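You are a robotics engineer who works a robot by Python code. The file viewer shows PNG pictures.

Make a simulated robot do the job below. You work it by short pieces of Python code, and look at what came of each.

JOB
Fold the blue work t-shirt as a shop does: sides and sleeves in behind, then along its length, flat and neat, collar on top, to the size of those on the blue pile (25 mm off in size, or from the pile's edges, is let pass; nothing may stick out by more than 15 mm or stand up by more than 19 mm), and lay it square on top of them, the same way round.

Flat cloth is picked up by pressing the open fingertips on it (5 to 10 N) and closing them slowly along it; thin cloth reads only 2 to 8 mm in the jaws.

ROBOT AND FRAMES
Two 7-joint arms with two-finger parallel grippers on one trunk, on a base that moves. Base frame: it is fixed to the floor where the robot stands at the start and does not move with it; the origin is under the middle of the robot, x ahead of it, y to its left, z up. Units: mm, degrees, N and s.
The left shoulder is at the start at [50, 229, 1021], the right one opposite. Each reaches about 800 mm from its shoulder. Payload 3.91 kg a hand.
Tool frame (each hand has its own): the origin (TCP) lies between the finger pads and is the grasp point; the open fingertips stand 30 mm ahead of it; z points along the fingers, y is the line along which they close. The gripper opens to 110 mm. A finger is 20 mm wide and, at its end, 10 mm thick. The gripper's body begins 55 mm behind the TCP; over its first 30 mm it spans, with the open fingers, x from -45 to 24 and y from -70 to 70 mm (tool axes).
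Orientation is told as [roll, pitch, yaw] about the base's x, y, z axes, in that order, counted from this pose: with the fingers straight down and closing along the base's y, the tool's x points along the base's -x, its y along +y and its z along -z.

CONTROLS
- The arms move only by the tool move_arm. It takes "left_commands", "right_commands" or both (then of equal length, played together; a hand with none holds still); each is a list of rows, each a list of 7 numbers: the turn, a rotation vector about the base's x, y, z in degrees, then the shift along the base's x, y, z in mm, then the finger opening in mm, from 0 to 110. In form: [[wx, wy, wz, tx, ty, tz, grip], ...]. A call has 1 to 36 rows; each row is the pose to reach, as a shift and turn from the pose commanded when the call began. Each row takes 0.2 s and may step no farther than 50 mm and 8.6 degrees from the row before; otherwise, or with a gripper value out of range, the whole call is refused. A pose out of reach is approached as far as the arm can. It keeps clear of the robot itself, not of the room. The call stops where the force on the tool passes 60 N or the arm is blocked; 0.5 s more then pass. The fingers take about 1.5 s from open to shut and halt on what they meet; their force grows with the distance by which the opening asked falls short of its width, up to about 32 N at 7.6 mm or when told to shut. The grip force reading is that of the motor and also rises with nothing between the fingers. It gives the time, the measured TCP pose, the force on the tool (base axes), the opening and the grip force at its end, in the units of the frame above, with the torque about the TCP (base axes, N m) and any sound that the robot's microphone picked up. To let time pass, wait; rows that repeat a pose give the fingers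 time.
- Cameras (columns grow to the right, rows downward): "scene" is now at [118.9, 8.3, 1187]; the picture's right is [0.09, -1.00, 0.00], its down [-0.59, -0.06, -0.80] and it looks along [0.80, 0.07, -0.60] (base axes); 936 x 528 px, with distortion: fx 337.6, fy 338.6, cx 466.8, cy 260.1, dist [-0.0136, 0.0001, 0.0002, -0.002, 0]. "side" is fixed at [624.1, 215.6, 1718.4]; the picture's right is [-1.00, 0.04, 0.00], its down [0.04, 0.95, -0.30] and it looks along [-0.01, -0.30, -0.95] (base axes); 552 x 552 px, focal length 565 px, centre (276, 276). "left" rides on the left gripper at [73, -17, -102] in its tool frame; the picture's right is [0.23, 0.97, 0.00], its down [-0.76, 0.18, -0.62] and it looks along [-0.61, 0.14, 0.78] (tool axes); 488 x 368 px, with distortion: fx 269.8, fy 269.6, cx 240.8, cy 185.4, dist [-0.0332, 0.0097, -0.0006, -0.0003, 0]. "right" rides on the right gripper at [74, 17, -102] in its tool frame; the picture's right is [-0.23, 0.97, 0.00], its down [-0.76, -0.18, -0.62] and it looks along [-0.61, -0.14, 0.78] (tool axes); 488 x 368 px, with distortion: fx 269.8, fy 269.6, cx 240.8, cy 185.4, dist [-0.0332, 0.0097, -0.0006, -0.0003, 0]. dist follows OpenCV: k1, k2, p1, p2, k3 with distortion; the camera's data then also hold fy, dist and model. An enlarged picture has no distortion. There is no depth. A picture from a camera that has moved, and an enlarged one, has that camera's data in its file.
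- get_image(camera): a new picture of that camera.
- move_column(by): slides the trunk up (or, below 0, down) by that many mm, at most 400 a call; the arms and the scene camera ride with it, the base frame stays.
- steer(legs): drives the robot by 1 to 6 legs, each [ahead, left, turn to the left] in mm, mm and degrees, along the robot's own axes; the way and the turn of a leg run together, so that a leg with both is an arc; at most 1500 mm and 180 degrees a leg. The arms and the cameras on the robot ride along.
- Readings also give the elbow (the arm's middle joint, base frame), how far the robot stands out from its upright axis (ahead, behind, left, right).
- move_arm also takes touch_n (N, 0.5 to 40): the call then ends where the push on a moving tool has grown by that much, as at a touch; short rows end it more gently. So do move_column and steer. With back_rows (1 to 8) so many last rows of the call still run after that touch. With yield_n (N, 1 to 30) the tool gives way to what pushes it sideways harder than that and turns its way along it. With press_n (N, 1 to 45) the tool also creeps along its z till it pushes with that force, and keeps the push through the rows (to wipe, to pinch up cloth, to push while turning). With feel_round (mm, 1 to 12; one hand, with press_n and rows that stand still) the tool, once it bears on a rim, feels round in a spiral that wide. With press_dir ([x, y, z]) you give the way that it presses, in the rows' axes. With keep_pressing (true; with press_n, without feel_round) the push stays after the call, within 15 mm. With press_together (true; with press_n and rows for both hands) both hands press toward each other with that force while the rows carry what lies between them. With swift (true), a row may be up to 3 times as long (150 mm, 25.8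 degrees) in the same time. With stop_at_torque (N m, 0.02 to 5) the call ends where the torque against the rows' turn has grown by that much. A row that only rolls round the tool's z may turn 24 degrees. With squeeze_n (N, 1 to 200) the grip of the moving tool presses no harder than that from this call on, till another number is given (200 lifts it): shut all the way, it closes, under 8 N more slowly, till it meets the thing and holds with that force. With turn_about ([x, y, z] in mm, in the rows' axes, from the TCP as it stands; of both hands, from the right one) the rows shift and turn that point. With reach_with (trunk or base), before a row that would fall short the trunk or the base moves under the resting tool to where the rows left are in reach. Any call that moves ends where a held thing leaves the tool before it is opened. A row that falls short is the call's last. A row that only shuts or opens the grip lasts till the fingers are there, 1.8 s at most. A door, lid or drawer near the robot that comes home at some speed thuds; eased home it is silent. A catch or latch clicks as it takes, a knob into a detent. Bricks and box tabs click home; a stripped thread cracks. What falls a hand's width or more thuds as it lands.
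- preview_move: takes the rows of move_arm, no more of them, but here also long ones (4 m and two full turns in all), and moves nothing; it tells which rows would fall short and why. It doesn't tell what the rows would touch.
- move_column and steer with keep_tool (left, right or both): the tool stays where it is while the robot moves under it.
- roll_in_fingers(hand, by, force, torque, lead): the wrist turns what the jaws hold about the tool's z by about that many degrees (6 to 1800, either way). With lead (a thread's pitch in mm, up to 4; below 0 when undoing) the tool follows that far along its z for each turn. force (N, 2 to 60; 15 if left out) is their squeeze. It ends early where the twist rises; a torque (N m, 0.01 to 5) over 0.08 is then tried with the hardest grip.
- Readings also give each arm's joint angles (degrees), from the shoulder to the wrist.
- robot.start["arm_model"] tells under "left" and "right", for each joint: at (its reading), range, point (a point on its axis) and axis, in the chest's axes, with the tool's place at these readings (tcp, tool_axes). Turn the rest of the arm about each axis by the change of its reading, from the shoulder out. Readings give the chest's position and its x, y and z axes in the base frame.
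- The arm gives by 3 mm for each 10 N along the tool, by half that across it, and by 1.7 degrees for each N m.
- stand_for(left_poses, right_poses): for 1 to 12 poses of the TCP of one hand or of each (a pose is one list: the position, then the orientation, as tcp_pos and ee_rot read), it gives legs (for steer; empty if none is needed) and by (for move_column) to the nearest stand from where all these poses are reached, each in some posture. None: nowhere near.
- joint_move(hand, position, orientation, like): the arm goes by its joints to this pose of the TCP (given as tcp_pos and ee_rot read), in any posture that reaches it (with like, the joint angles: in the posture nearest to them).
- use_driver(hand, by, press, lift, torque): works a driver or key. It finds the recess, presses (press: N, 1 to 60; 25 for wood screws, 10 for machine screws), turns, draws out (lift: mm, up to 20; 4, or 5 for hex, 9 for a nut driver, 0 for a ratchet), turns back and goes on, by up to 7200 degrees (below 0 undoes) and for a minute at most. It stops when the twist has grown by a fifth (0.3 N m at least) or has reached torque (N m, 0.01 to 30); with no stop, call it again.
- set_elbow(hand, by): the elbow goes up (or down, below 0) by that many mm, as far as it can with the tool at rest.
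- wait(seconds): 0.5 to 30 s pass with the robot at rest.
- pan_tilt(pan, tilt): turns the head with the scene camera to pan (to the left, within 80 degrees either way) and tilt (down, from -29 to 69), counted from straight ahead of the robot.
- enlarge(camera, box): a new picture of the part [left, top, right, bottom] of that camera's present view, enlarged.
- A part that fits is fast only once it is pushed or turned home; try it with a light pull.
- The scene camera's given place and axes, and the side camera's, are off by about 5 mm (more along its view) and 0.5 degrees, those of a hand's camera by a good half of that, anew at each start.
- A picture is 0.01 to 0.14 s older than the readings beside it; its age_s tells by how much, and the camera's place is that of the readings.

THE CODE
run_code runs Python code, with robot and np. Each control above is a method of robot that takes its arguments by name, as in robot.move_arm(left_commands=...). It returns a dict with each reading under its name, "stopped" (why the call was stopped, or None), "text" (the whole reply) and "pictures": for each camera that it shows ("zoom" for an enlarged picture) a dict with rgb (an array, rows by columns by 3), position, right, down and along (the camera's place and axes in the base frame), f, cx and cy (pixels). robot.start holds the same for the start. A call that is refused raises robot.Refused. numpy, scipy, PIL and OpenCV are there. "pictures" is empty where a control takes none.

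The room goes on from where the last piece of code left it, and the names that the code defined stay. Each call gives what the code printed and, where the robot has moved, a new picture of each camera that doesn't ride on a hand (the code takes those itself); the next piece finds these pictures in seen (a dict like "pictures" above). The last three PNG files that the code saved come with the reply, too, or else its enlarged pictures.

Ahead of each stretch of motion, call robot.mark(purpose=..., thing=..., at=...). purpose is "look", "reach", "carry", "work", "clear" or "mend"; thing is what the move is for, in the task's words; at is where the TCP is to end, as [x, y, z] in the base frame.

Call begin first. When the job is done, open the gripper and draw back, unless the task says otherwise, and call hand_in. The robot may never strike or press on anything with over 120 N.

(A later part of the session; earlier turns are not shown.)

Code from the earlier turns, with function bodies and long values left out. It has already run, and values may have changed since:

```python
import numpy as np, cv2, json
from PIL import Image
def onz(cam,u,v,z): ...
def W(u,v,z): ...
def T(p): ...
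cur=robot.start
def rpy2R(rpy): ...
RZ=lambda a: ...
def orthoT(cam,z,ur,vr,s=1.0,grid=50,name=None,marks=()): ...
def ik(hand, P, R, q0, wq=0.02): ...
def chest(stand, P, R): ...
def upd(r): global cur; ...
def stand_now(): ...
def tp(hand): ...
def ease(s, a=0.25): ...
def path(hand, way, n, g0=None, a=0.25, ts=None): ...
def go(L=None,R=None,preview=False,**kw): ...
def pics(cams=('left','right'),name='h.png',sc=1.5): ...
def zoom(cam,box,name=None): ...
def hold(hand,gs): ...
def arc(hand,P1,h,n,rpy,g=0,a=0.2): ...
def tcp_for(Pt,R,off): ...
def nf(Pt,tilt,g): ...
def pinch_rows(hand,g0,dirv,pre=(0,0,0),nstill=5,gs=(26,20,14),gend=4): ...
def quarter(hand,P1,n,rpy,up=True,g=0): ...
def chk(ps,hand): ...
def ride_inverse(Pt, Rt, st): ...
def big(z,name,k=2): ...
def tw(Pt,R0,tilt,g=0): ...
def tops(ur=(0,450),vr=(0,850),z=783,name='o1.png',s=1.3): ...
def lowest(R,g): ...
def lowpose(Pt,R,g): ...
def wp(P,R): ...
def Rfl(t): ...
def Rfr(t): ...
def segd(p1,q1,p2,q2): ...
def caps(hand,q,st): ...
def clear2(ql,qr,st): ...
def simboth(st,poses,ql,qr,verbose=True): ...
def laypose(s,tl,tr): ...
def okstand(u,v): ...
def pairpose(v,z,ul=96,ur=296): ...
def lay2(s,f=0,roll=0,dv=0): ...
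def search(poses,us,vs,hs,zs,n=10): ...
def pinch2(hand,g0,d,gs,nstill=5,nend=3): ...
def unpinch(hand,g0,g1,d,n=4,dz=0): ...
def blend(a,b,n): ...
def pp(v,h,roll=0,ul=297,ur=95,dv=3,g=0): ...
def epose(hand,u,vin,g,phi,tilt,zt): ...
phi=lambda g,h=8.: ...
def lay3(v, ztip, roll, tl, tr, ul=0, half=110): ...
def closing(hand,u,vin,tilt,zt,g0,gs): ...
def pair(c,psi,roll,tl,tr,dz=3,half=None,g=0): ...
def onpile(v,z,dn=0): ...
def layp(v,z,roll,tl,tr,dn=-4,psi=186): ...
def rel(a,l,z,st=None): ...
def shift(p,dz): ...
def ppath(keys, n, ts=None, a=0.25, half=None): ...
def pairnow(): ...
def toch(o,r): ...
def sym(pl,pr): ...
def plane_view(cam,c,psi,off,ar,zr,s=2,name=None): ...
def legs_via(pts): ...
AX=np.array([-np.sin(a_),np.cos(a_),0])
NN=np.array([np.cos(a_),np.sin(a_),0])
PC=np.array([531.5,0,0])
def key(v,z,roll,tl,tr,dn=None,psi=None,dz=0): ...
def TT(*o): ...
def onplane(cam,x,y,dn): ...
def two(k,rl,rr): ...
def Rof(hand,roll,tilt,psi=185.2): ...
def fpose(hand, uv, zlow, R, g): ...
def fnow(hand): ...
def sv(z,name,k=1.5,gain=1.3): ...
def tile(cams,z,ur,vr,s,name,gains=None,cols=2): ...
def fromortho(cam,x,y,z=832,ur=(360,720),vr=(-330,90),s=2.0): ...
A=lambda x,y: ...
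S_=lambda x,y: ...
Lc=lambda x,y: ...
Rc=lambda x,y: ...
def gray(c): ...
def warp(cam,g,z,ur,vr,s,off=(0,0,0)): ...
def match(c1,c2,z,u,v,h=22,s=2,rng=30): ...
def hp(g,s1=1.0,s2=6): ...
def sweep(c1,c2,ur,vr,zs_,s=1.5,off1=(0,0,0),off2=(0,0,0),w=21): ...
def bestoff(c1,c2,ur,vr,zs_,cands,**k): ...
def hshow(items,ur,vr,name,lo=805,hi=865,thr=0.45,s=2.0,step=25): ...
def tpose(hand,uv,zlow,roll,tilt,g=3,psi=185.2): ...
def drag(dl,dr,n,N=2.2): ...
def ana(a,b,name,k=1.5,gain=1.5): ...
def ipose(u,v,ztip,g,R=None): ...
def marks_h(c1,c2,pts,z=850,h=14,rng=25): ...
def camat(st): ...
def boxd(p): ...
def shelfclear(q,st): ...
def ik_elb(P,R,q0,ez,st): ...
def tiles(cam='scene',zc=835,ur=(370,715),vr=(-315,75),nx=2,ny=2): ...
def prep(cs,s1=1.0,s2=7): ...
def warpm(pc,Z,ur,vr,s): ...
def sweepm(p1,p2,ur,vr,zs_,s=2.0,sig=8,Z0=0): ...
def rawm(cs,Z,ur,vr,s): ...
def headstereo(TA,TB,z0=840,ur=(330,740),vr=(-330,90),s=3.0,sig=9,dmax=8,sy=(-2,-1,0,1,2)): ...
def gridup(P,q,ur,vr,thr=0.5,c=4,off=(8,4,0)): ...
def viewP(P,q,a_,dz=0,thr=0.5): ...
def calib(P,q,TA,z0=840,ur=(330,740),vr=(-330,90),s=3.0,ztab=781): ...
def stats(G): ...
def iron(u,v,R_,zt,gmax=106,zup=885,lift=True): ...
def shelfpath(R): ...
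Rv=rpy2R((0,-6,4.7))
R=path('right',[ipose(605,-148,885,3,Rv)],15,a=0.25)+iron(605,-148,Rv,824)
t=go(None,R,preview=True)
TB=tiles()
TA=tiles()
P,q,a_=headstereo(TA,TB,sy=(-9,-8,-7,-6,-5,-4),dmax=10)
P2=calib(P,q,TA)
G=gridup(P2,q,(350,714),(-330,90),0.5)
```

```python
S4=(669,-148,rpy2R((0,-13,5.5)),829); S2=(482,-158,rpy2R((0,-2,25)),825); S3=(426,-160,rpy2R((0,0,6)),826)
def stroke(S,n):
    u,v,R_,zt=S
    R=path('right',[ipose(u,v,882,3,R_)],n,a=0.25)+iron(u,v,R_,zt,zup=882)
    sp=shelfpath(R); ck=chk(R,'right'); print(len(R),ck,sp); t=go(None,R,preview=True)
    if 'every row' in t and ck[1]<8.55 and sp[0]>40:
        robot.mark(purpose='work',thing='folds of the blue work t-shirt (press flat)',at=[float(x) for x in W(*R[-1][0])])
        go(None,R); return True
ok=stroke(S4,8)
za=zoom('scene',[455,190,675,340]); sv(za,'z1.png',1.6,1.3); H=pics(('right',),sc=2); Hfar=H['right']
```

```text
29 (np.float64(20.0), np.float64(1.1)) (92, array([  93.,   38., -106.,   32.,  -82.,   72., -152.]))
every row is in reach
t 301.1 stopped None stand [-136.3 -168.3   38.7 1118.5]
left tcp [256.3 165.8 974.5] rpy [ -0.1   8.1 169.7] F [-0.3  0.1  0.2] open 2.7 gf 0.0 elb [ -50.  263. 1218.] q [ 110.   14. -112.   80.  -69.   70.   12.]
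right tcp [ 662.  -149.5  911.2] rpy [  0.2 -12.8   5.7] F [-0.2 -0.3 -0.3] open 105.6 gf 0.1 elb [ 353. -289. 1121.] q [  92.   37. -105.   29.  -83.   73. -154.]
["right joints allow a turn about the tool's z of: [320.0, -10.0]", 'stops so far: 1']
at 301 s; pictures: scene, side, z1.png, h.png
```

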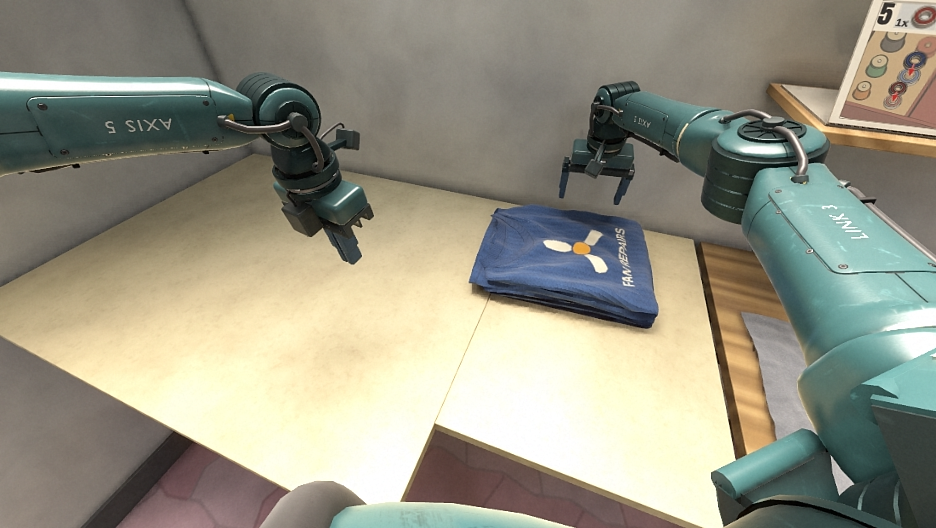

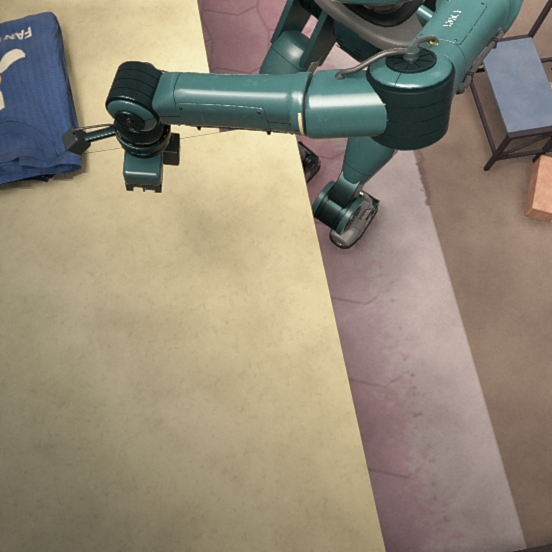

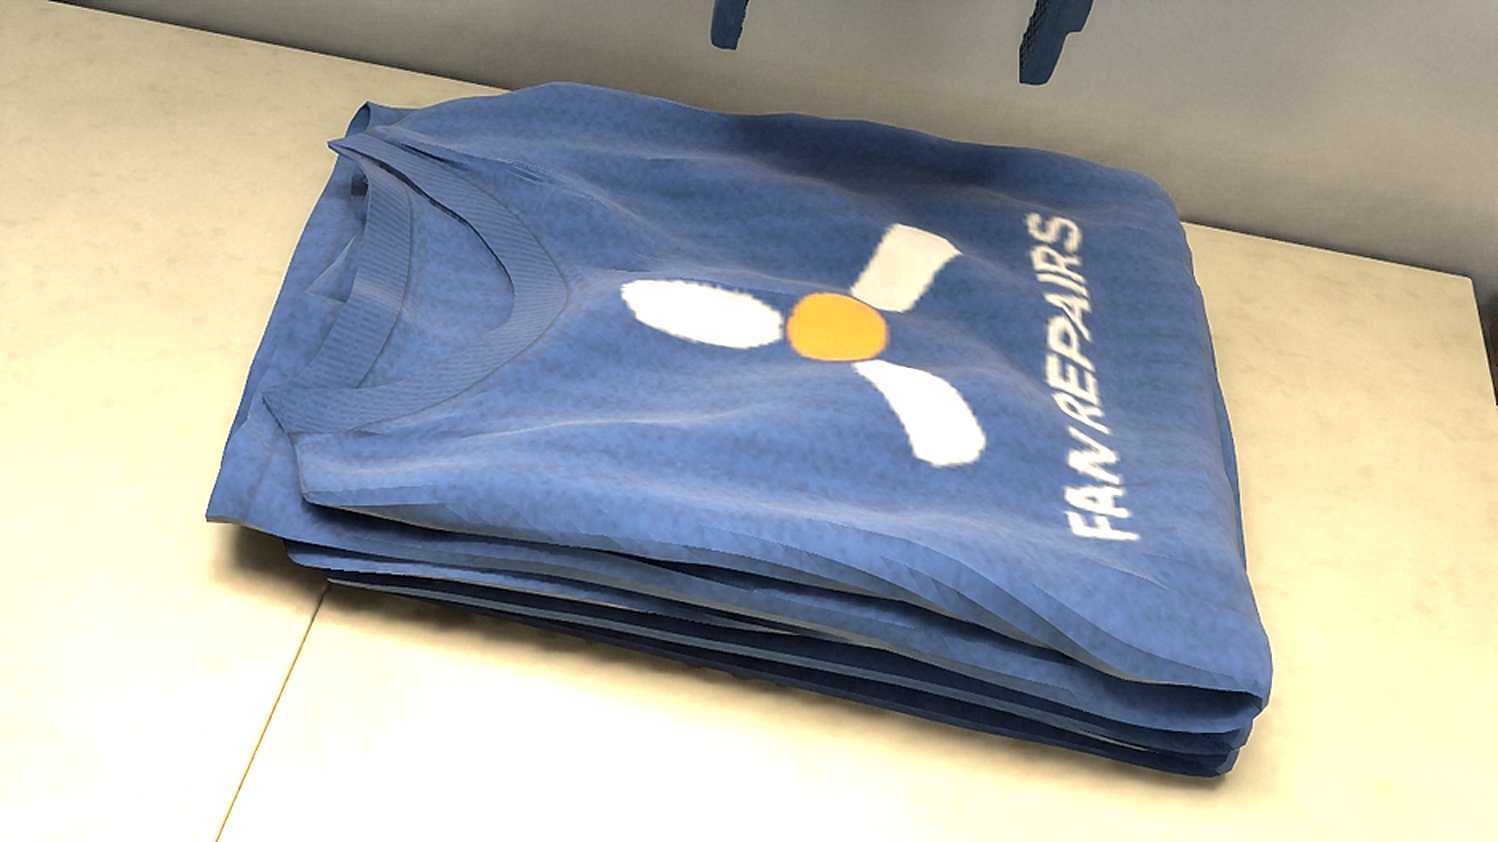

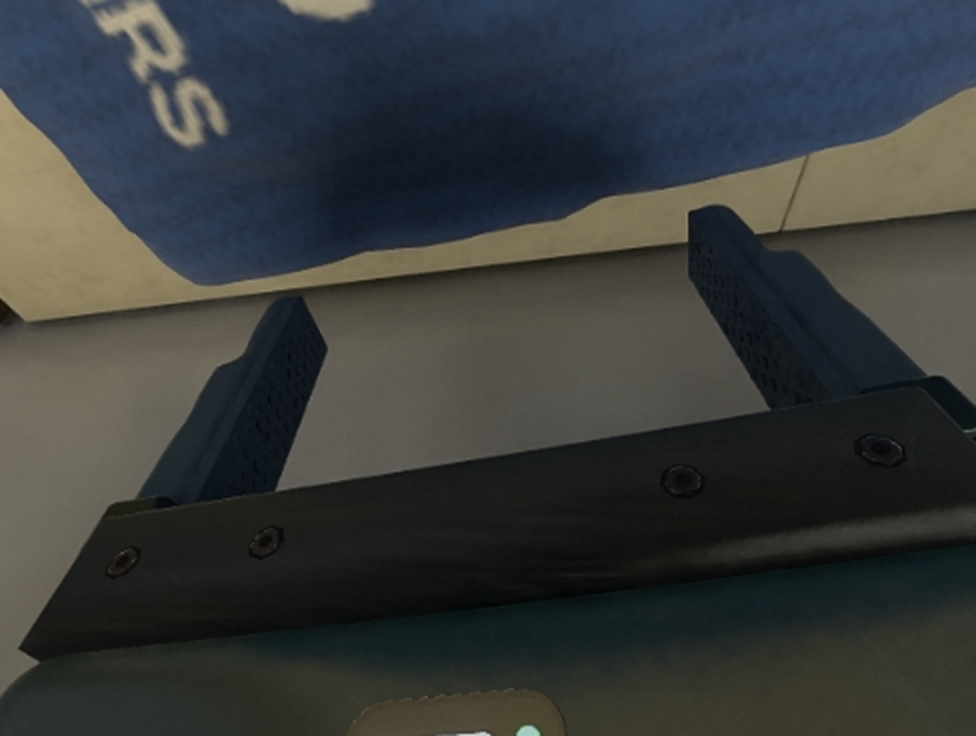

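```python
def sn(p): 
    d=np.array(p)-PC; return round(float(d@AX)),round(float(d@NN))
pts=((215,285),(300,270),(400,248),(560,216),(610,197),(800,155),(890,133))
for z_ in (828,836): print(z_,[sn(T(onz(Hfar,x/2,y/2,z_))) for x,y in pts])
ok=stroke(S2,13)
if ok: ok=stroke(S3,8)
za=zoom('scene',[455,190,675,340]); sv(za,'z1.png',1.6,1.3); H=pics(('right',),sc=2)
```

```text
828 [(-271, 145), (-235, 146), (-193, 146), (-132, 146), (-114, 142), (-48, 141), (-19, 139)]
836 [(-265, 139), (-230, 140), (-191, 140), (-133, 140), (-115, 137), (-53, 135), (-25, 134)]
34 (np.float64(20.0), np.float64(2.3)) (82, array([ 100.,   62., -108.,   91.,  -87.,   79., -139.]))
every row is in reach
t 314.2 stopped None stand [-136.3 -168.3   38.7 1118.4]
left tcp [256.4 165.8 974.5] rpy [ -0.1   8.1 169.7] F [-0.1 -0.3 -0.1] open 2.7 gf 0.0 elb [ -50.  263. 1218.] q [ 110.   14. -112.   80.  -69.   70.   12.]
right tcp [ 481.1 -157.7  912.4] rpy [-0.2 -2.2 25. ] F [-0.2  0.  -0.2] open 105.6 gf 0.0 elb [ 334. -423. 1146.] q [ 102.   62. -109.   90.  -86.   80. -139.]
["right joints allow a turn about the tool's z of: [310.0, -30.0]", 'stops so far: 1']
29 (np.float64(20.0), np.float64(3.2)) (96, array([ 104.,   66., -110.,  103.,  -86.,   81., -111.]))
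every row is in reach
t 326.2 stopped None stand [-136.3 -168.3   38.7 1115.8]
left tcp [256.4 165.8 974.6] rpy [ -0.1   8.1 169.7] F [-0.3 -0.2  0. ] open 2.7 gf 0.1 elb [ -50.  263. 1216.] q [ 110.   14. -112.   80.  -69.   70.   12.]
right tcp [ 426.2 -160.4  911.5] rpy [0.  0.  6.1] F [-0.1  0.  -0.2] open 106.0 gf 0.0 elb [ 327. -440. 1149.] q [ 106.   65. -113.  102.  -85.   80. -112.]
["right joints allow a turn about the tool's z of: [280.0, -60.0]", 'stops so far: 1']
at 326 s; pictures: scene, side, z1.png, h.png
```

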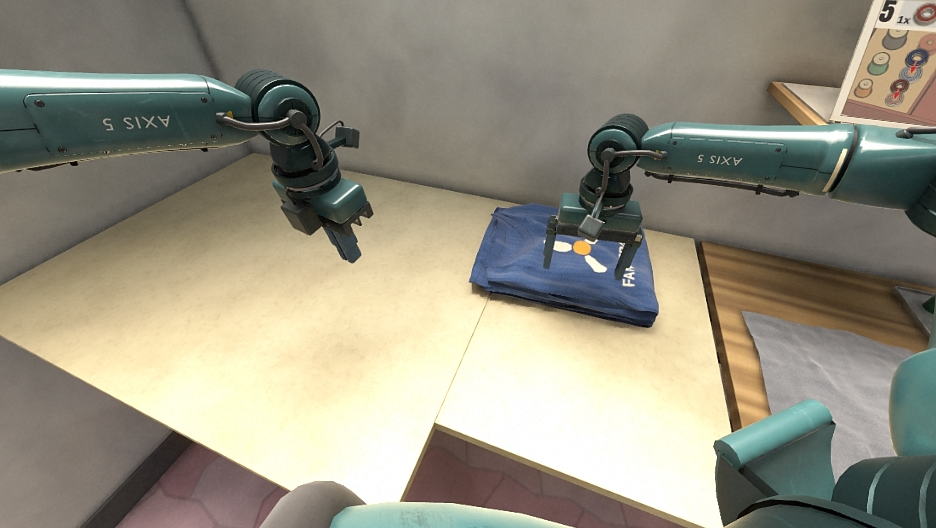

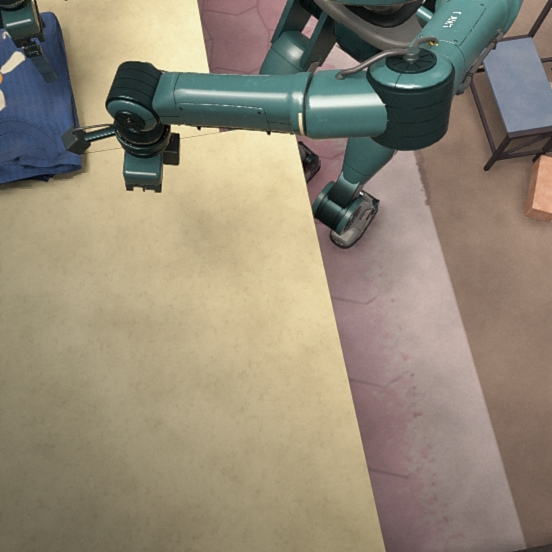

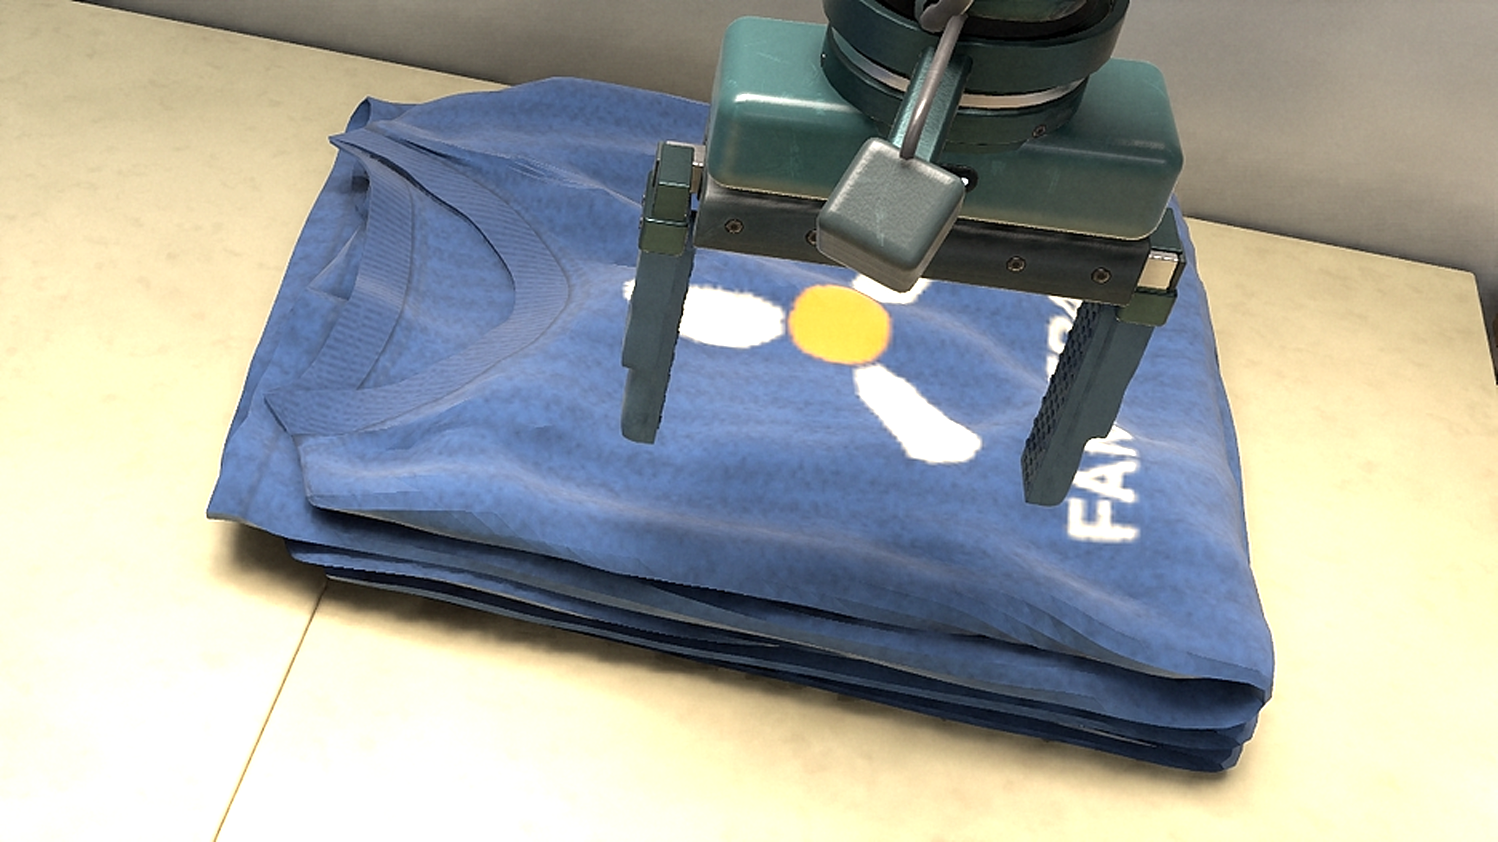

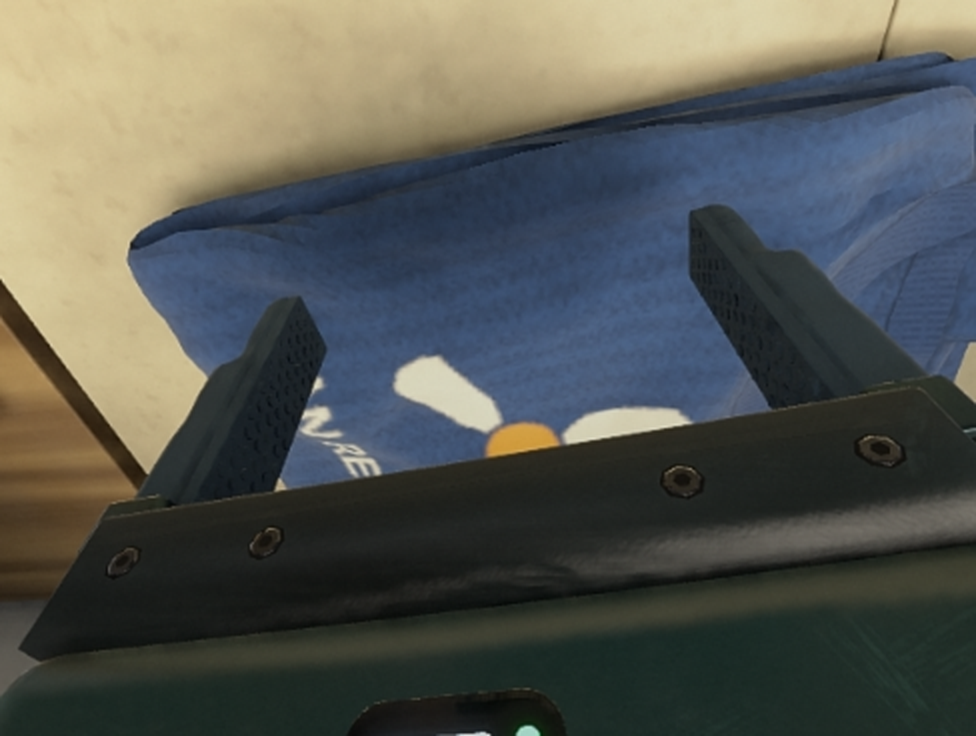

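```python
Hn=H['right']
for z_ in (822,832): print(z_,[sn(T(onz(Hn,x/2,y/2,z_))) for x,y in ((130,250),(175,212),(330,175),(480,147),(600,130),(780,92),(950,57))])
R=path('right',[(np.array([370,-250,960.]),rpy2R((0,0,5)),106),(np.array([260,-390,975.]),rpy2R((0,0,0)),106)],12,a=0.35)
print(chk(R,'right'),shelfpath(R)); t=go(None,R,preview=True)
if 'every row' in t:
    robot.mark(purpose='clear',thing='folded blue work t-shirt',at=[float(x) for x in W(*R[-1][0])])
    go(None,R)
    TA=tiles(); za=zoom('scene',[455,190,675,340]); sv(za,'z1.png',1.6,1.3)
    robot.mark(purpose='look',thing='top of the folded blue work t-shirt (check how flat it lies)',at=[float(x) for x in W(*tp('right'))])
    upd(robot.pan_tilt(pan=-56,tilt=42)); TB=tiles()
    P,q,a_=headstereo(TA,TB,sy=(-9,-8,-7,-6,-5,-4),dmax=10)
    P2=calib(P,q,TA); G=gridup(P2,q,(350,714),(-330,90),0.5); stats(G); viewP(P2,q,a_)
    hshow([('head stereo',G)],(350,714),(-330,90),'o1.png',lo=805,hi=865,thr=0.5,s=2.6,step=20)
```

```text
822 [(-290, -129), (-264, -140), (-202, -140), (-148, -139), (-108, -136), (-49, -136), (3, -136)]
832 [(-282, -133), (-258, -142), (-199, -143), (-148, -141), (-109, -139), (-54, -139), (-4, -139)]
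(np.float64(37.6), np.float64(1.1)) (114, array([ 116.,  124.,  -93.,  142.,  -83.,  113., -121.]))
every row is in reach
t 329.1 stopped None stand [-136.3 -168.3   38.7 1118.5]
left tcp [256.5 165.9 974.4] rpy [ -0.1   8.1 169.8] F [-0.3 -0.2 -0.2] open 2.7 gf 0.2 elb [ -51.  263. 1218.] q [ 110.   14. -112.   80.  -69.   70.   12.]
right tcp [ 260.4 -389.6  975.1] rpy [-0.   0.1  0. ] F [ 0.2 -0.1  0. ] open 106.0 gf 0.0 elb [  89. -623. 1084.] q [ 103.  124.  -86.  143.  -82.  105. -122.]
["right joints allow a turn about the tool's z of: [290.0, -50.0]", 'stops so far: 1']
{-9: 0.657, -8: 0.718, -7: 0.758, -6: 0.762, -5: 0.73, -4: 0.672}
calib [ 0.0341 -0.0017 -0.0104] 35857
top z percentiles 5/25/50/75/95/99 [828.9 833.9 837.4 840.6 844.8 846.7]
at 330 s; pictures: scene, side, z1.png, o2.png, o1.png
```

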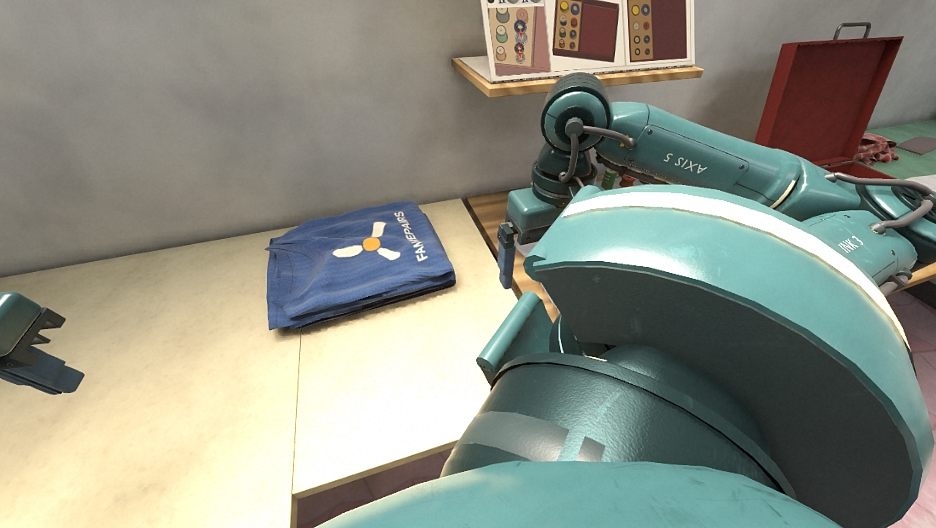

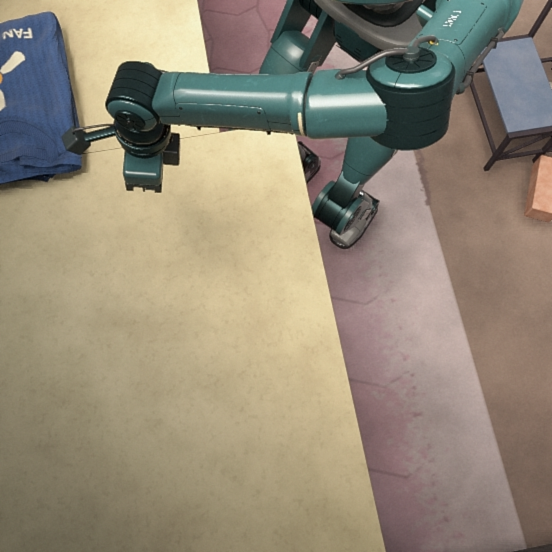

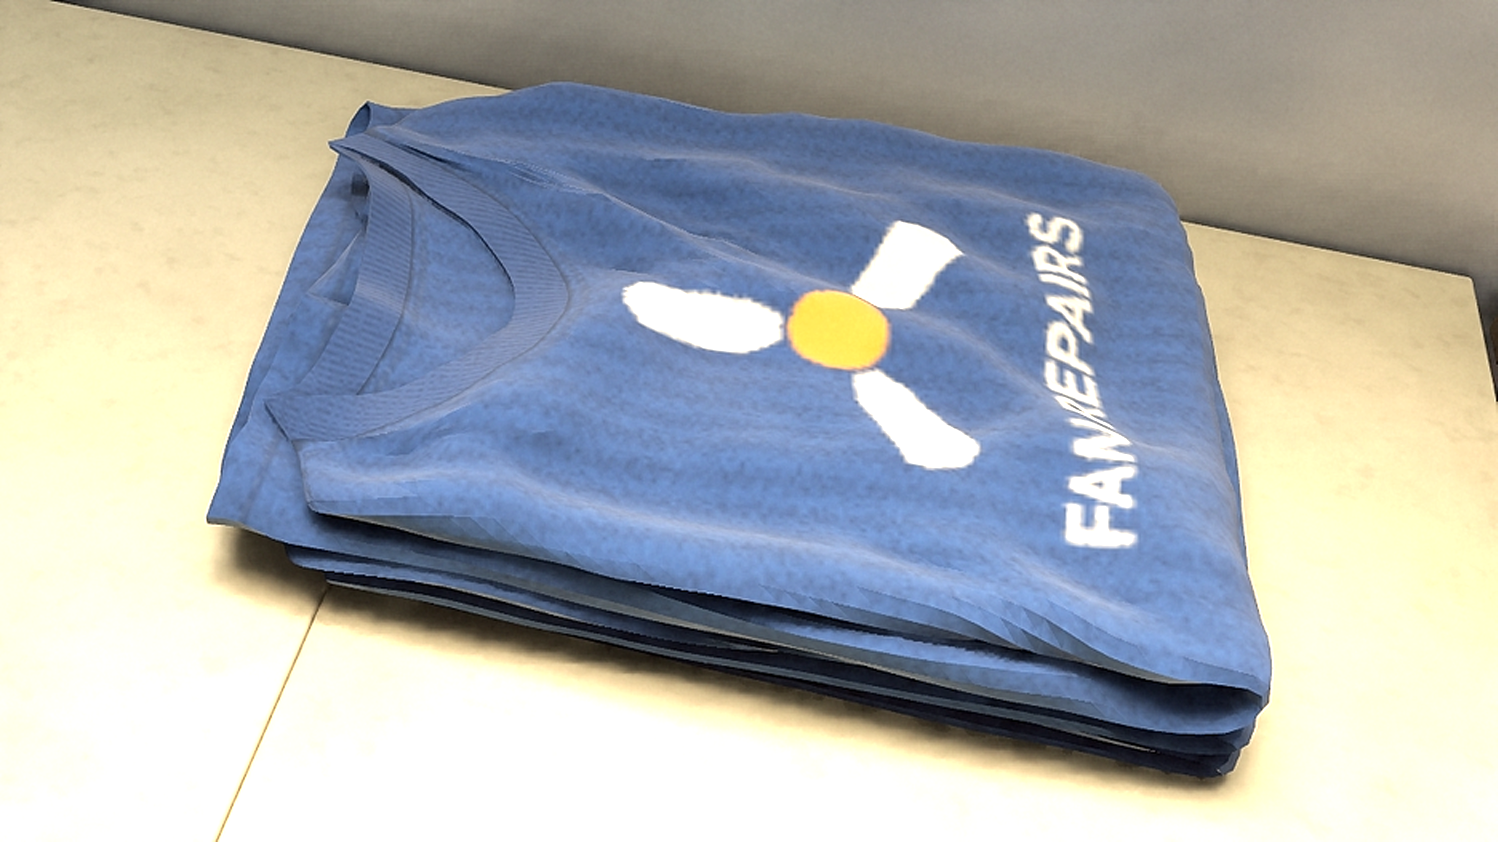

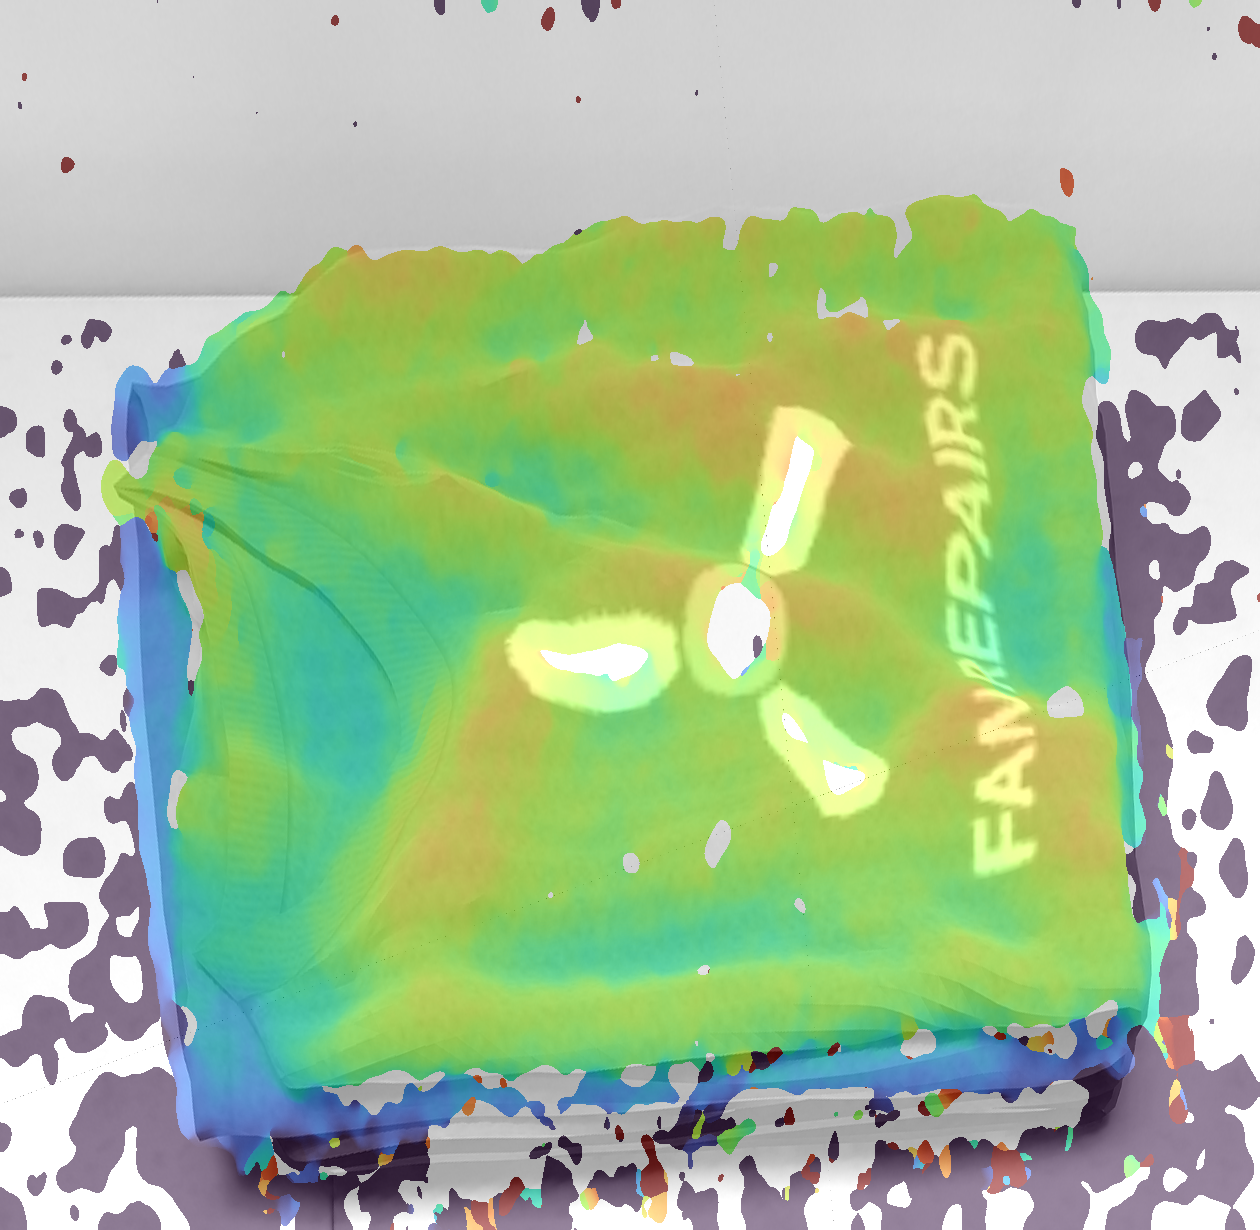

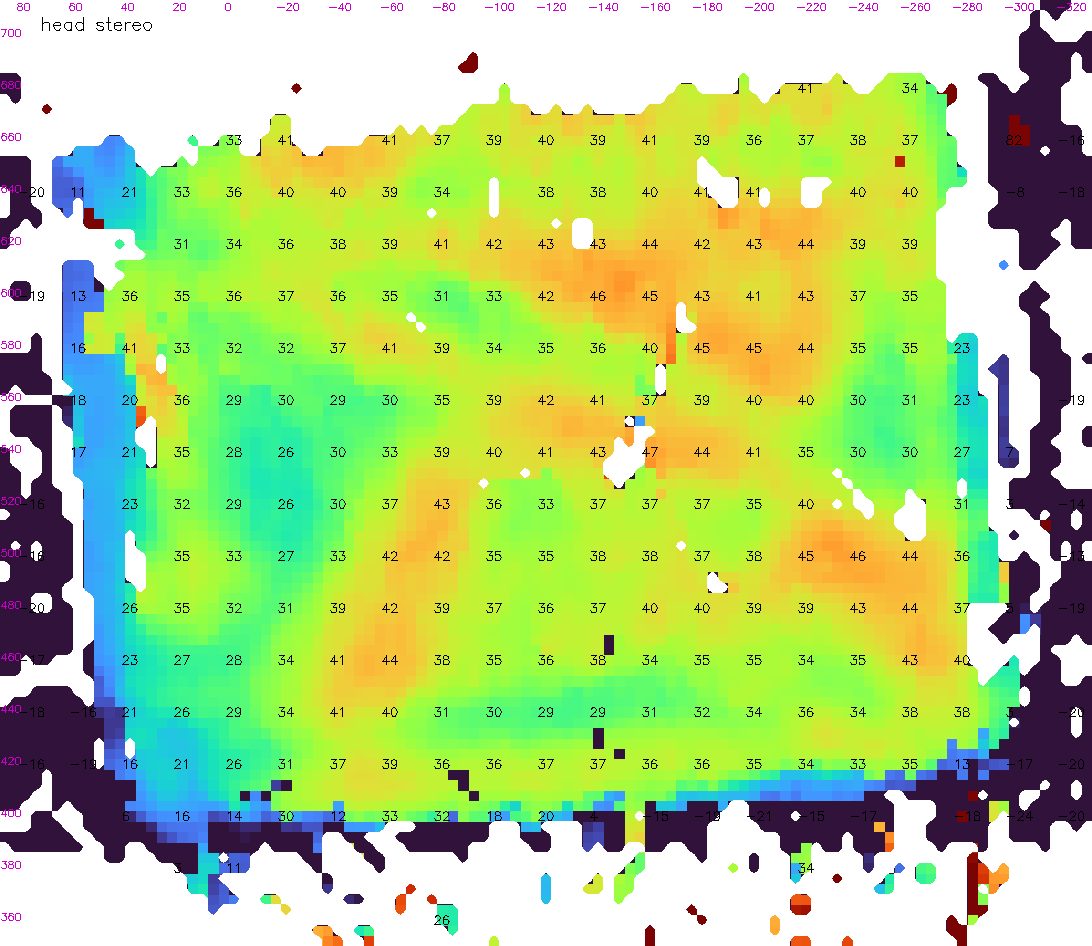

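```python
def lowf(R):  # sign of tool y for the lower finger
    return -1 if (R@[0,1,0])[2]>0 else 1
def wpose(uv,zedge,R,g):
    # pose by the front edge of the lower finger's pad
    return np.array([uv[0],uv[1],zedge])-R@np.array([0,lowf(R)*g/2,30.]),R,g
DL=np.array([0.47,-0.883]); RW=Rof('left',52,0,psi=208); EL=np.array([419.,13.])
RF=Rof('right',14,-11,psi=180)
ST3=(-48,-193,38.4); st4=np.array([*ST3,1118.5])
seqL=[wpose(EL-DL*30,868,RW,26),wpose(EL-DL*12,815,RW,26),wpose(EL+DL*20,820,RW,26),wpose(EL+DL*20+[-2,22],835,RW,8),wpose(EL+DL*-20+[-2,22],835,RW,24)]
seqR=[wpose((640,52),872,RF,36),wpose((640,52),820,RF,36),wpose((640,25),826,RF,8),wpose((638,47),838,Rof('right',4,-11,psi=180),8),wpose((636,85),838,Rof('right',-8,-11,psi=180),22)]
o=simboth(st4,[((l[0],l[1]),(r[0],r[1])) for l,r in zip(seqL,seqR)],[100,10,-115,70,-70,50,60],[92,10,-118,30,-80,75,-128])
L=[(*ride_inverse(p[0],p[1],ST3),p[2]) for p in seqL]; R=[(*ride_inverse(p[0],p[1],ST3),p[2]) for p in seqR]
t=go(L,R,preview=True)
print([p[0].round() for p in (L[0],R[0])])
```

```text
err 0 16 (92, 'body', 'cam') L [ 79.  17. -92.  72. -53.  50.  25.] [  39.  256. 1059.] R [  89.   -1. -119.    8.  -79.   85. -134.]
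err 0 19 (80, 'body', 'cam') L [ 73.  12. -93.  66. -54.  48.  20.] [  51.  236. 1029.] R [  84.   -1. -120.    8.  -79.   79. -133.]
err 0 12 (71, 'body', 'cam') L [ 74.   8. -93.  64. -54.  46.  23.] [  68.  220. 1032.] R [  84.   -0. -120.    8.  -79.   80. -134.]
err 0 2 (81, 'body', 'cam') L [ 75.  11. -92.  64. -53.  49.  21.] [  59.  231. 1035.] R [  86.    1. -116.    8.  -75.   77. -134.]
err 0 5 (93, 'body', 'cam') L [ 75.  16. -91.  66. -52.  51.  19.] [  39.  250. 1039.] R [  85.    0. -112.    8.  -71.   68. -134.]
right hand would fall short: row 1, 2, 3, 4, 5 (row 1: the arm is stretched; short by 25.0 mm and 1.0 degrees; no clear posture reaches the last pose from here; it does with the base 100.0 mm ahead and 0.0 to the left; it does with the tool turned by [24.0, -18.0, 1.0] degrees about the base axes; with reach_with the robot looks for a place from which the rows are in reach)
[array([308.,  80., 897.]), array([545.,  70., 905.])]
at 330 s; pictures: scene, side
```

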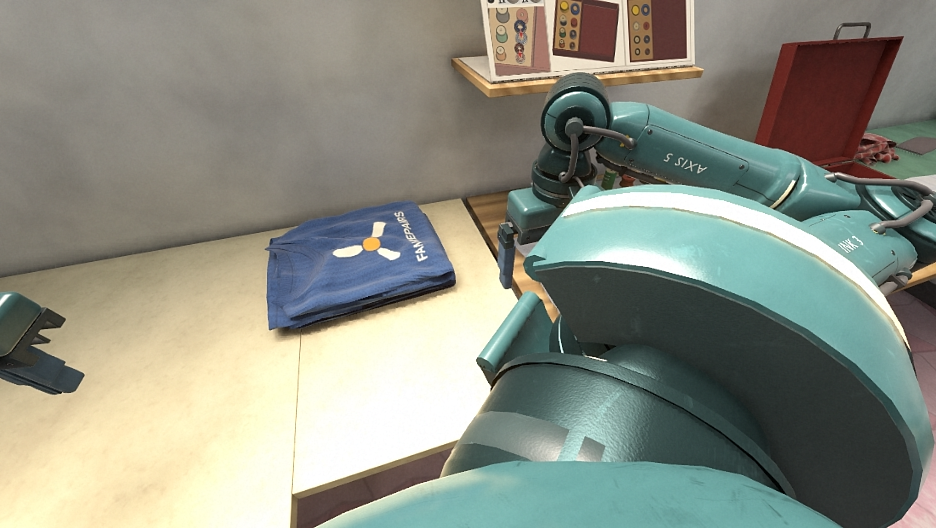

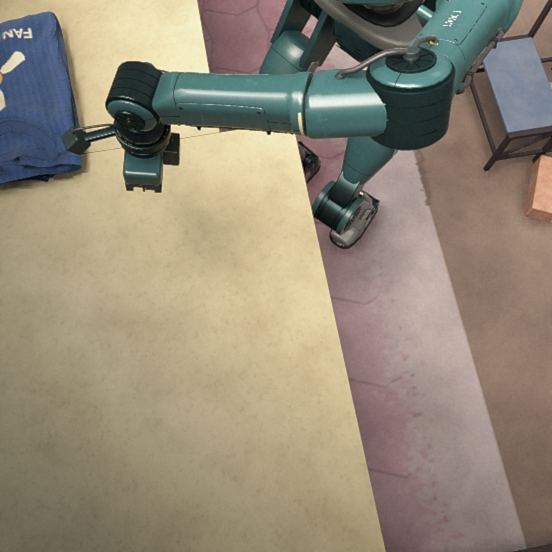

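```python
for psi,roll in ((208,52),(216,52),(224,52),(224,58)):
    RW=Rof('left',roll,0,psi=psi); DL=(RZ(psi)@[0,1,0])[:2]
    seqL=[wpose(EL-DL*30,868,RW,26),wpose(EL-DL*12,815,RW,26),wpose(EL+DL*20,820,RW,26),wpose(EL+DL*20+[-2,22],835,RW,8)]
    print(psi,roll); t=go(seqL,None,preview=True)
zs=zoom('side',[20,120,100,200]); sv(zs,'z1.png',1.6,1.4)
# true top view from the head stereo
def topview(P2,q,TA,ur,vr,s=4,name='o1.png'):
    img=rawm(TA,840,(330,740),(-330,90),3.0); m=q>0.5; p=P2[m]+[8,4,0]; g=img[m]; o=np.argsort(p[:,2]); p,g=p[o],g[o]
    im=np.full((int((ur[1]-ur[0])*s),int((vr[1]-vr[0])*s),3),255,np.uint8); col=cv2.applyColorMap(np.clip((p[:,2]-805)/40*255,0,255).astype(np.uint8)[:,None],cv2.COLORMAP_TURBO)[:,0,::-1]
    for dy in (0,1,2):
      for dx in (0,1):
        y=((ur[1]-p[:,0])*s).astype(int)+dy; x=((vr[1]-p[:,1])*s).astype(int)+dx; ok=(y>=0)&(y<im.shape[0])&(x>=0)&(x<im.shape[1])&(p[:,2]>795)
        im[y[ok],x[ok]]=np.clip(0.5*col[ok]+0.9*g[ok,None],0,255)
    for u in range(int(np.ceil(ur[0]/20))*20,ur[1],20): y=int((ur[1]-u)*s); cv2.line(im,(0,y),(im.shape[1],y),(150,150,150),1); cv2.putText(im,str(u),(0,y),0,0.4,(200,0,0),1)
    for v in range(int(np.ceil(vr[0]/20))*20,vr[1],20): x=int((vr[1]-v)*s); cv2.line(im,(x,0),(x,im.shape[0]),(150,150,150),1); cv2.putText(im,str(v),(x,12),0,0.4,(200,0,0),1)
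    Image.fromarray(im).save(name)
topview(P2,q,TA,(380,680),(-60,90),4)
```

```text
208 52
left hand would fall short: row 2, 3, 4 (row 2: joint 2, 4 at its end (1 is at the shoulder); short by 4.0 mm and 0.0 degrees; the last pose is in reach with the trunk moved by -50.0 mm; with reach_with the robot looks for a place from which the rows are in reach)
216 52
every row is in reach
224 52
every row is in reach
224 58
every row is in reach
at 330 s; pictures: scene, side, z1.png, o1.png
```

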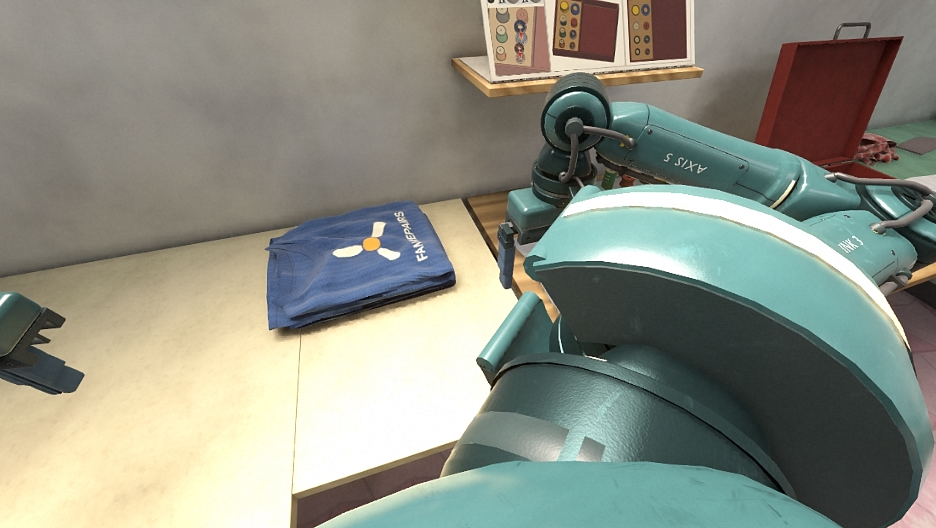

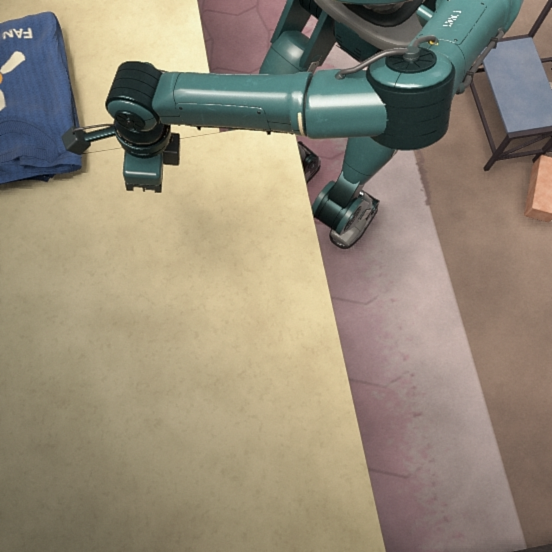

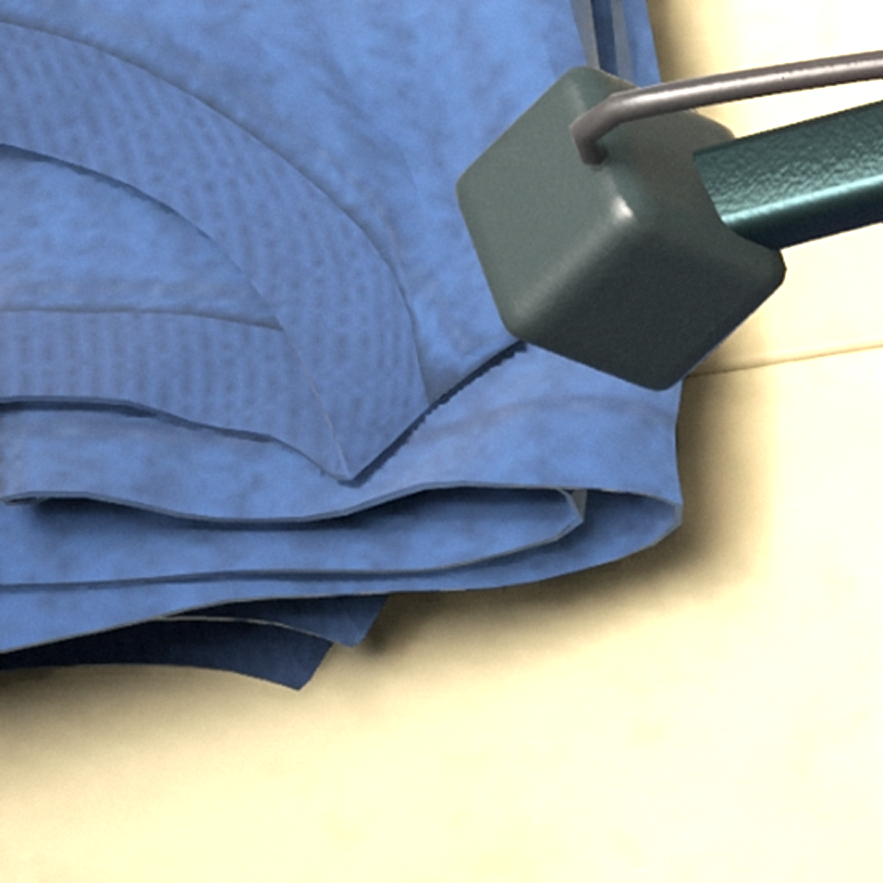

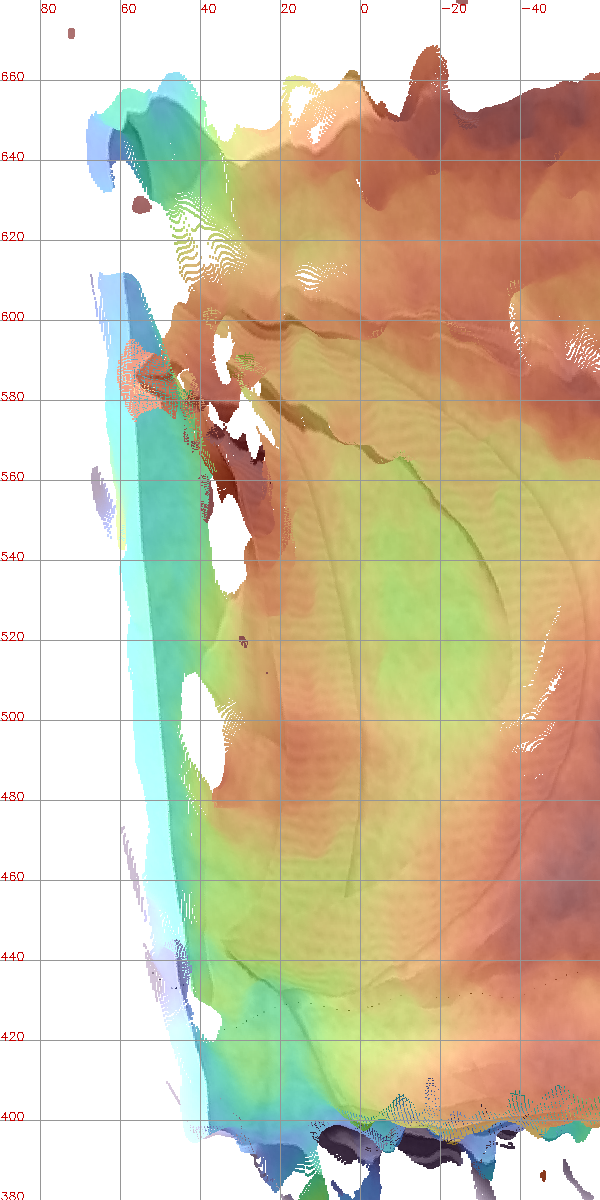

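```python
PSW=216; RW=Rof('left',52,0,psi=PSW); DL=(RZ(PSW)@[0,1,0])[:2]; EL=np.array([415.,10.]); GW=26
w=[wpose(EL-DL*34,872,RW,GW),wpose(EL-DL*15,836,RW,GW)]
L=path('left',w,15,a=0.3,ts=[0.78,1]); print(chk(L,'left'))
t=go(L,None,preview=True)
if 'every row' in t and chk(L,'left')[1]<8.55:
    robot.mark(purpose='mend',thing='near shoulder of the blue work t-shirt (draw it over the hem)',at=[float(x) for x in W(*L[-1][0])])
    go(L,None)
    zl=zoom('left',[130,40,350,240]); sv(zl,'z1.png',2.2,1.2); za=zoom('scene',[235,270,345,350]); sv(za,'z2.png',1.3,1.3); H=pics(('left',))
    im=orthoT(H['left'],824,(370,490),(-50,80),6,10,'o1.png',marks=[tuple(EL)])
```

```text
(np.float64(26.1), np.float64(8.1))
every row is in reach
t 333.9 stopped None stand [-136.3 -168.3   38.7 1118.4]
left tcp [397.2  35.3 864.6] rpy [  51.8    0.  -144.2] F [-0.6  0.4  0.3] open 25.1 gf 0.1 elb [  18.  194. 1046.] q [ 77.  -4. -94.  44. -49.  47.  23.]
right tcp [ 260.  -389.3  975.2] rpy [ 0.   0.1 -0.1] F [-0.1  0.1 -0.1] open 106.0 gf 0.1 elb [  90. -622. 1084.] q [ 103.  124.  -86.  143.  -82.  105. -122.]
["left joints allow a turn about the tool's z of: [200.0, -170.0]", 'stops so far: 1']
at 334 s; pictures: scene, side, z2.png, h.png, o1.png
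```

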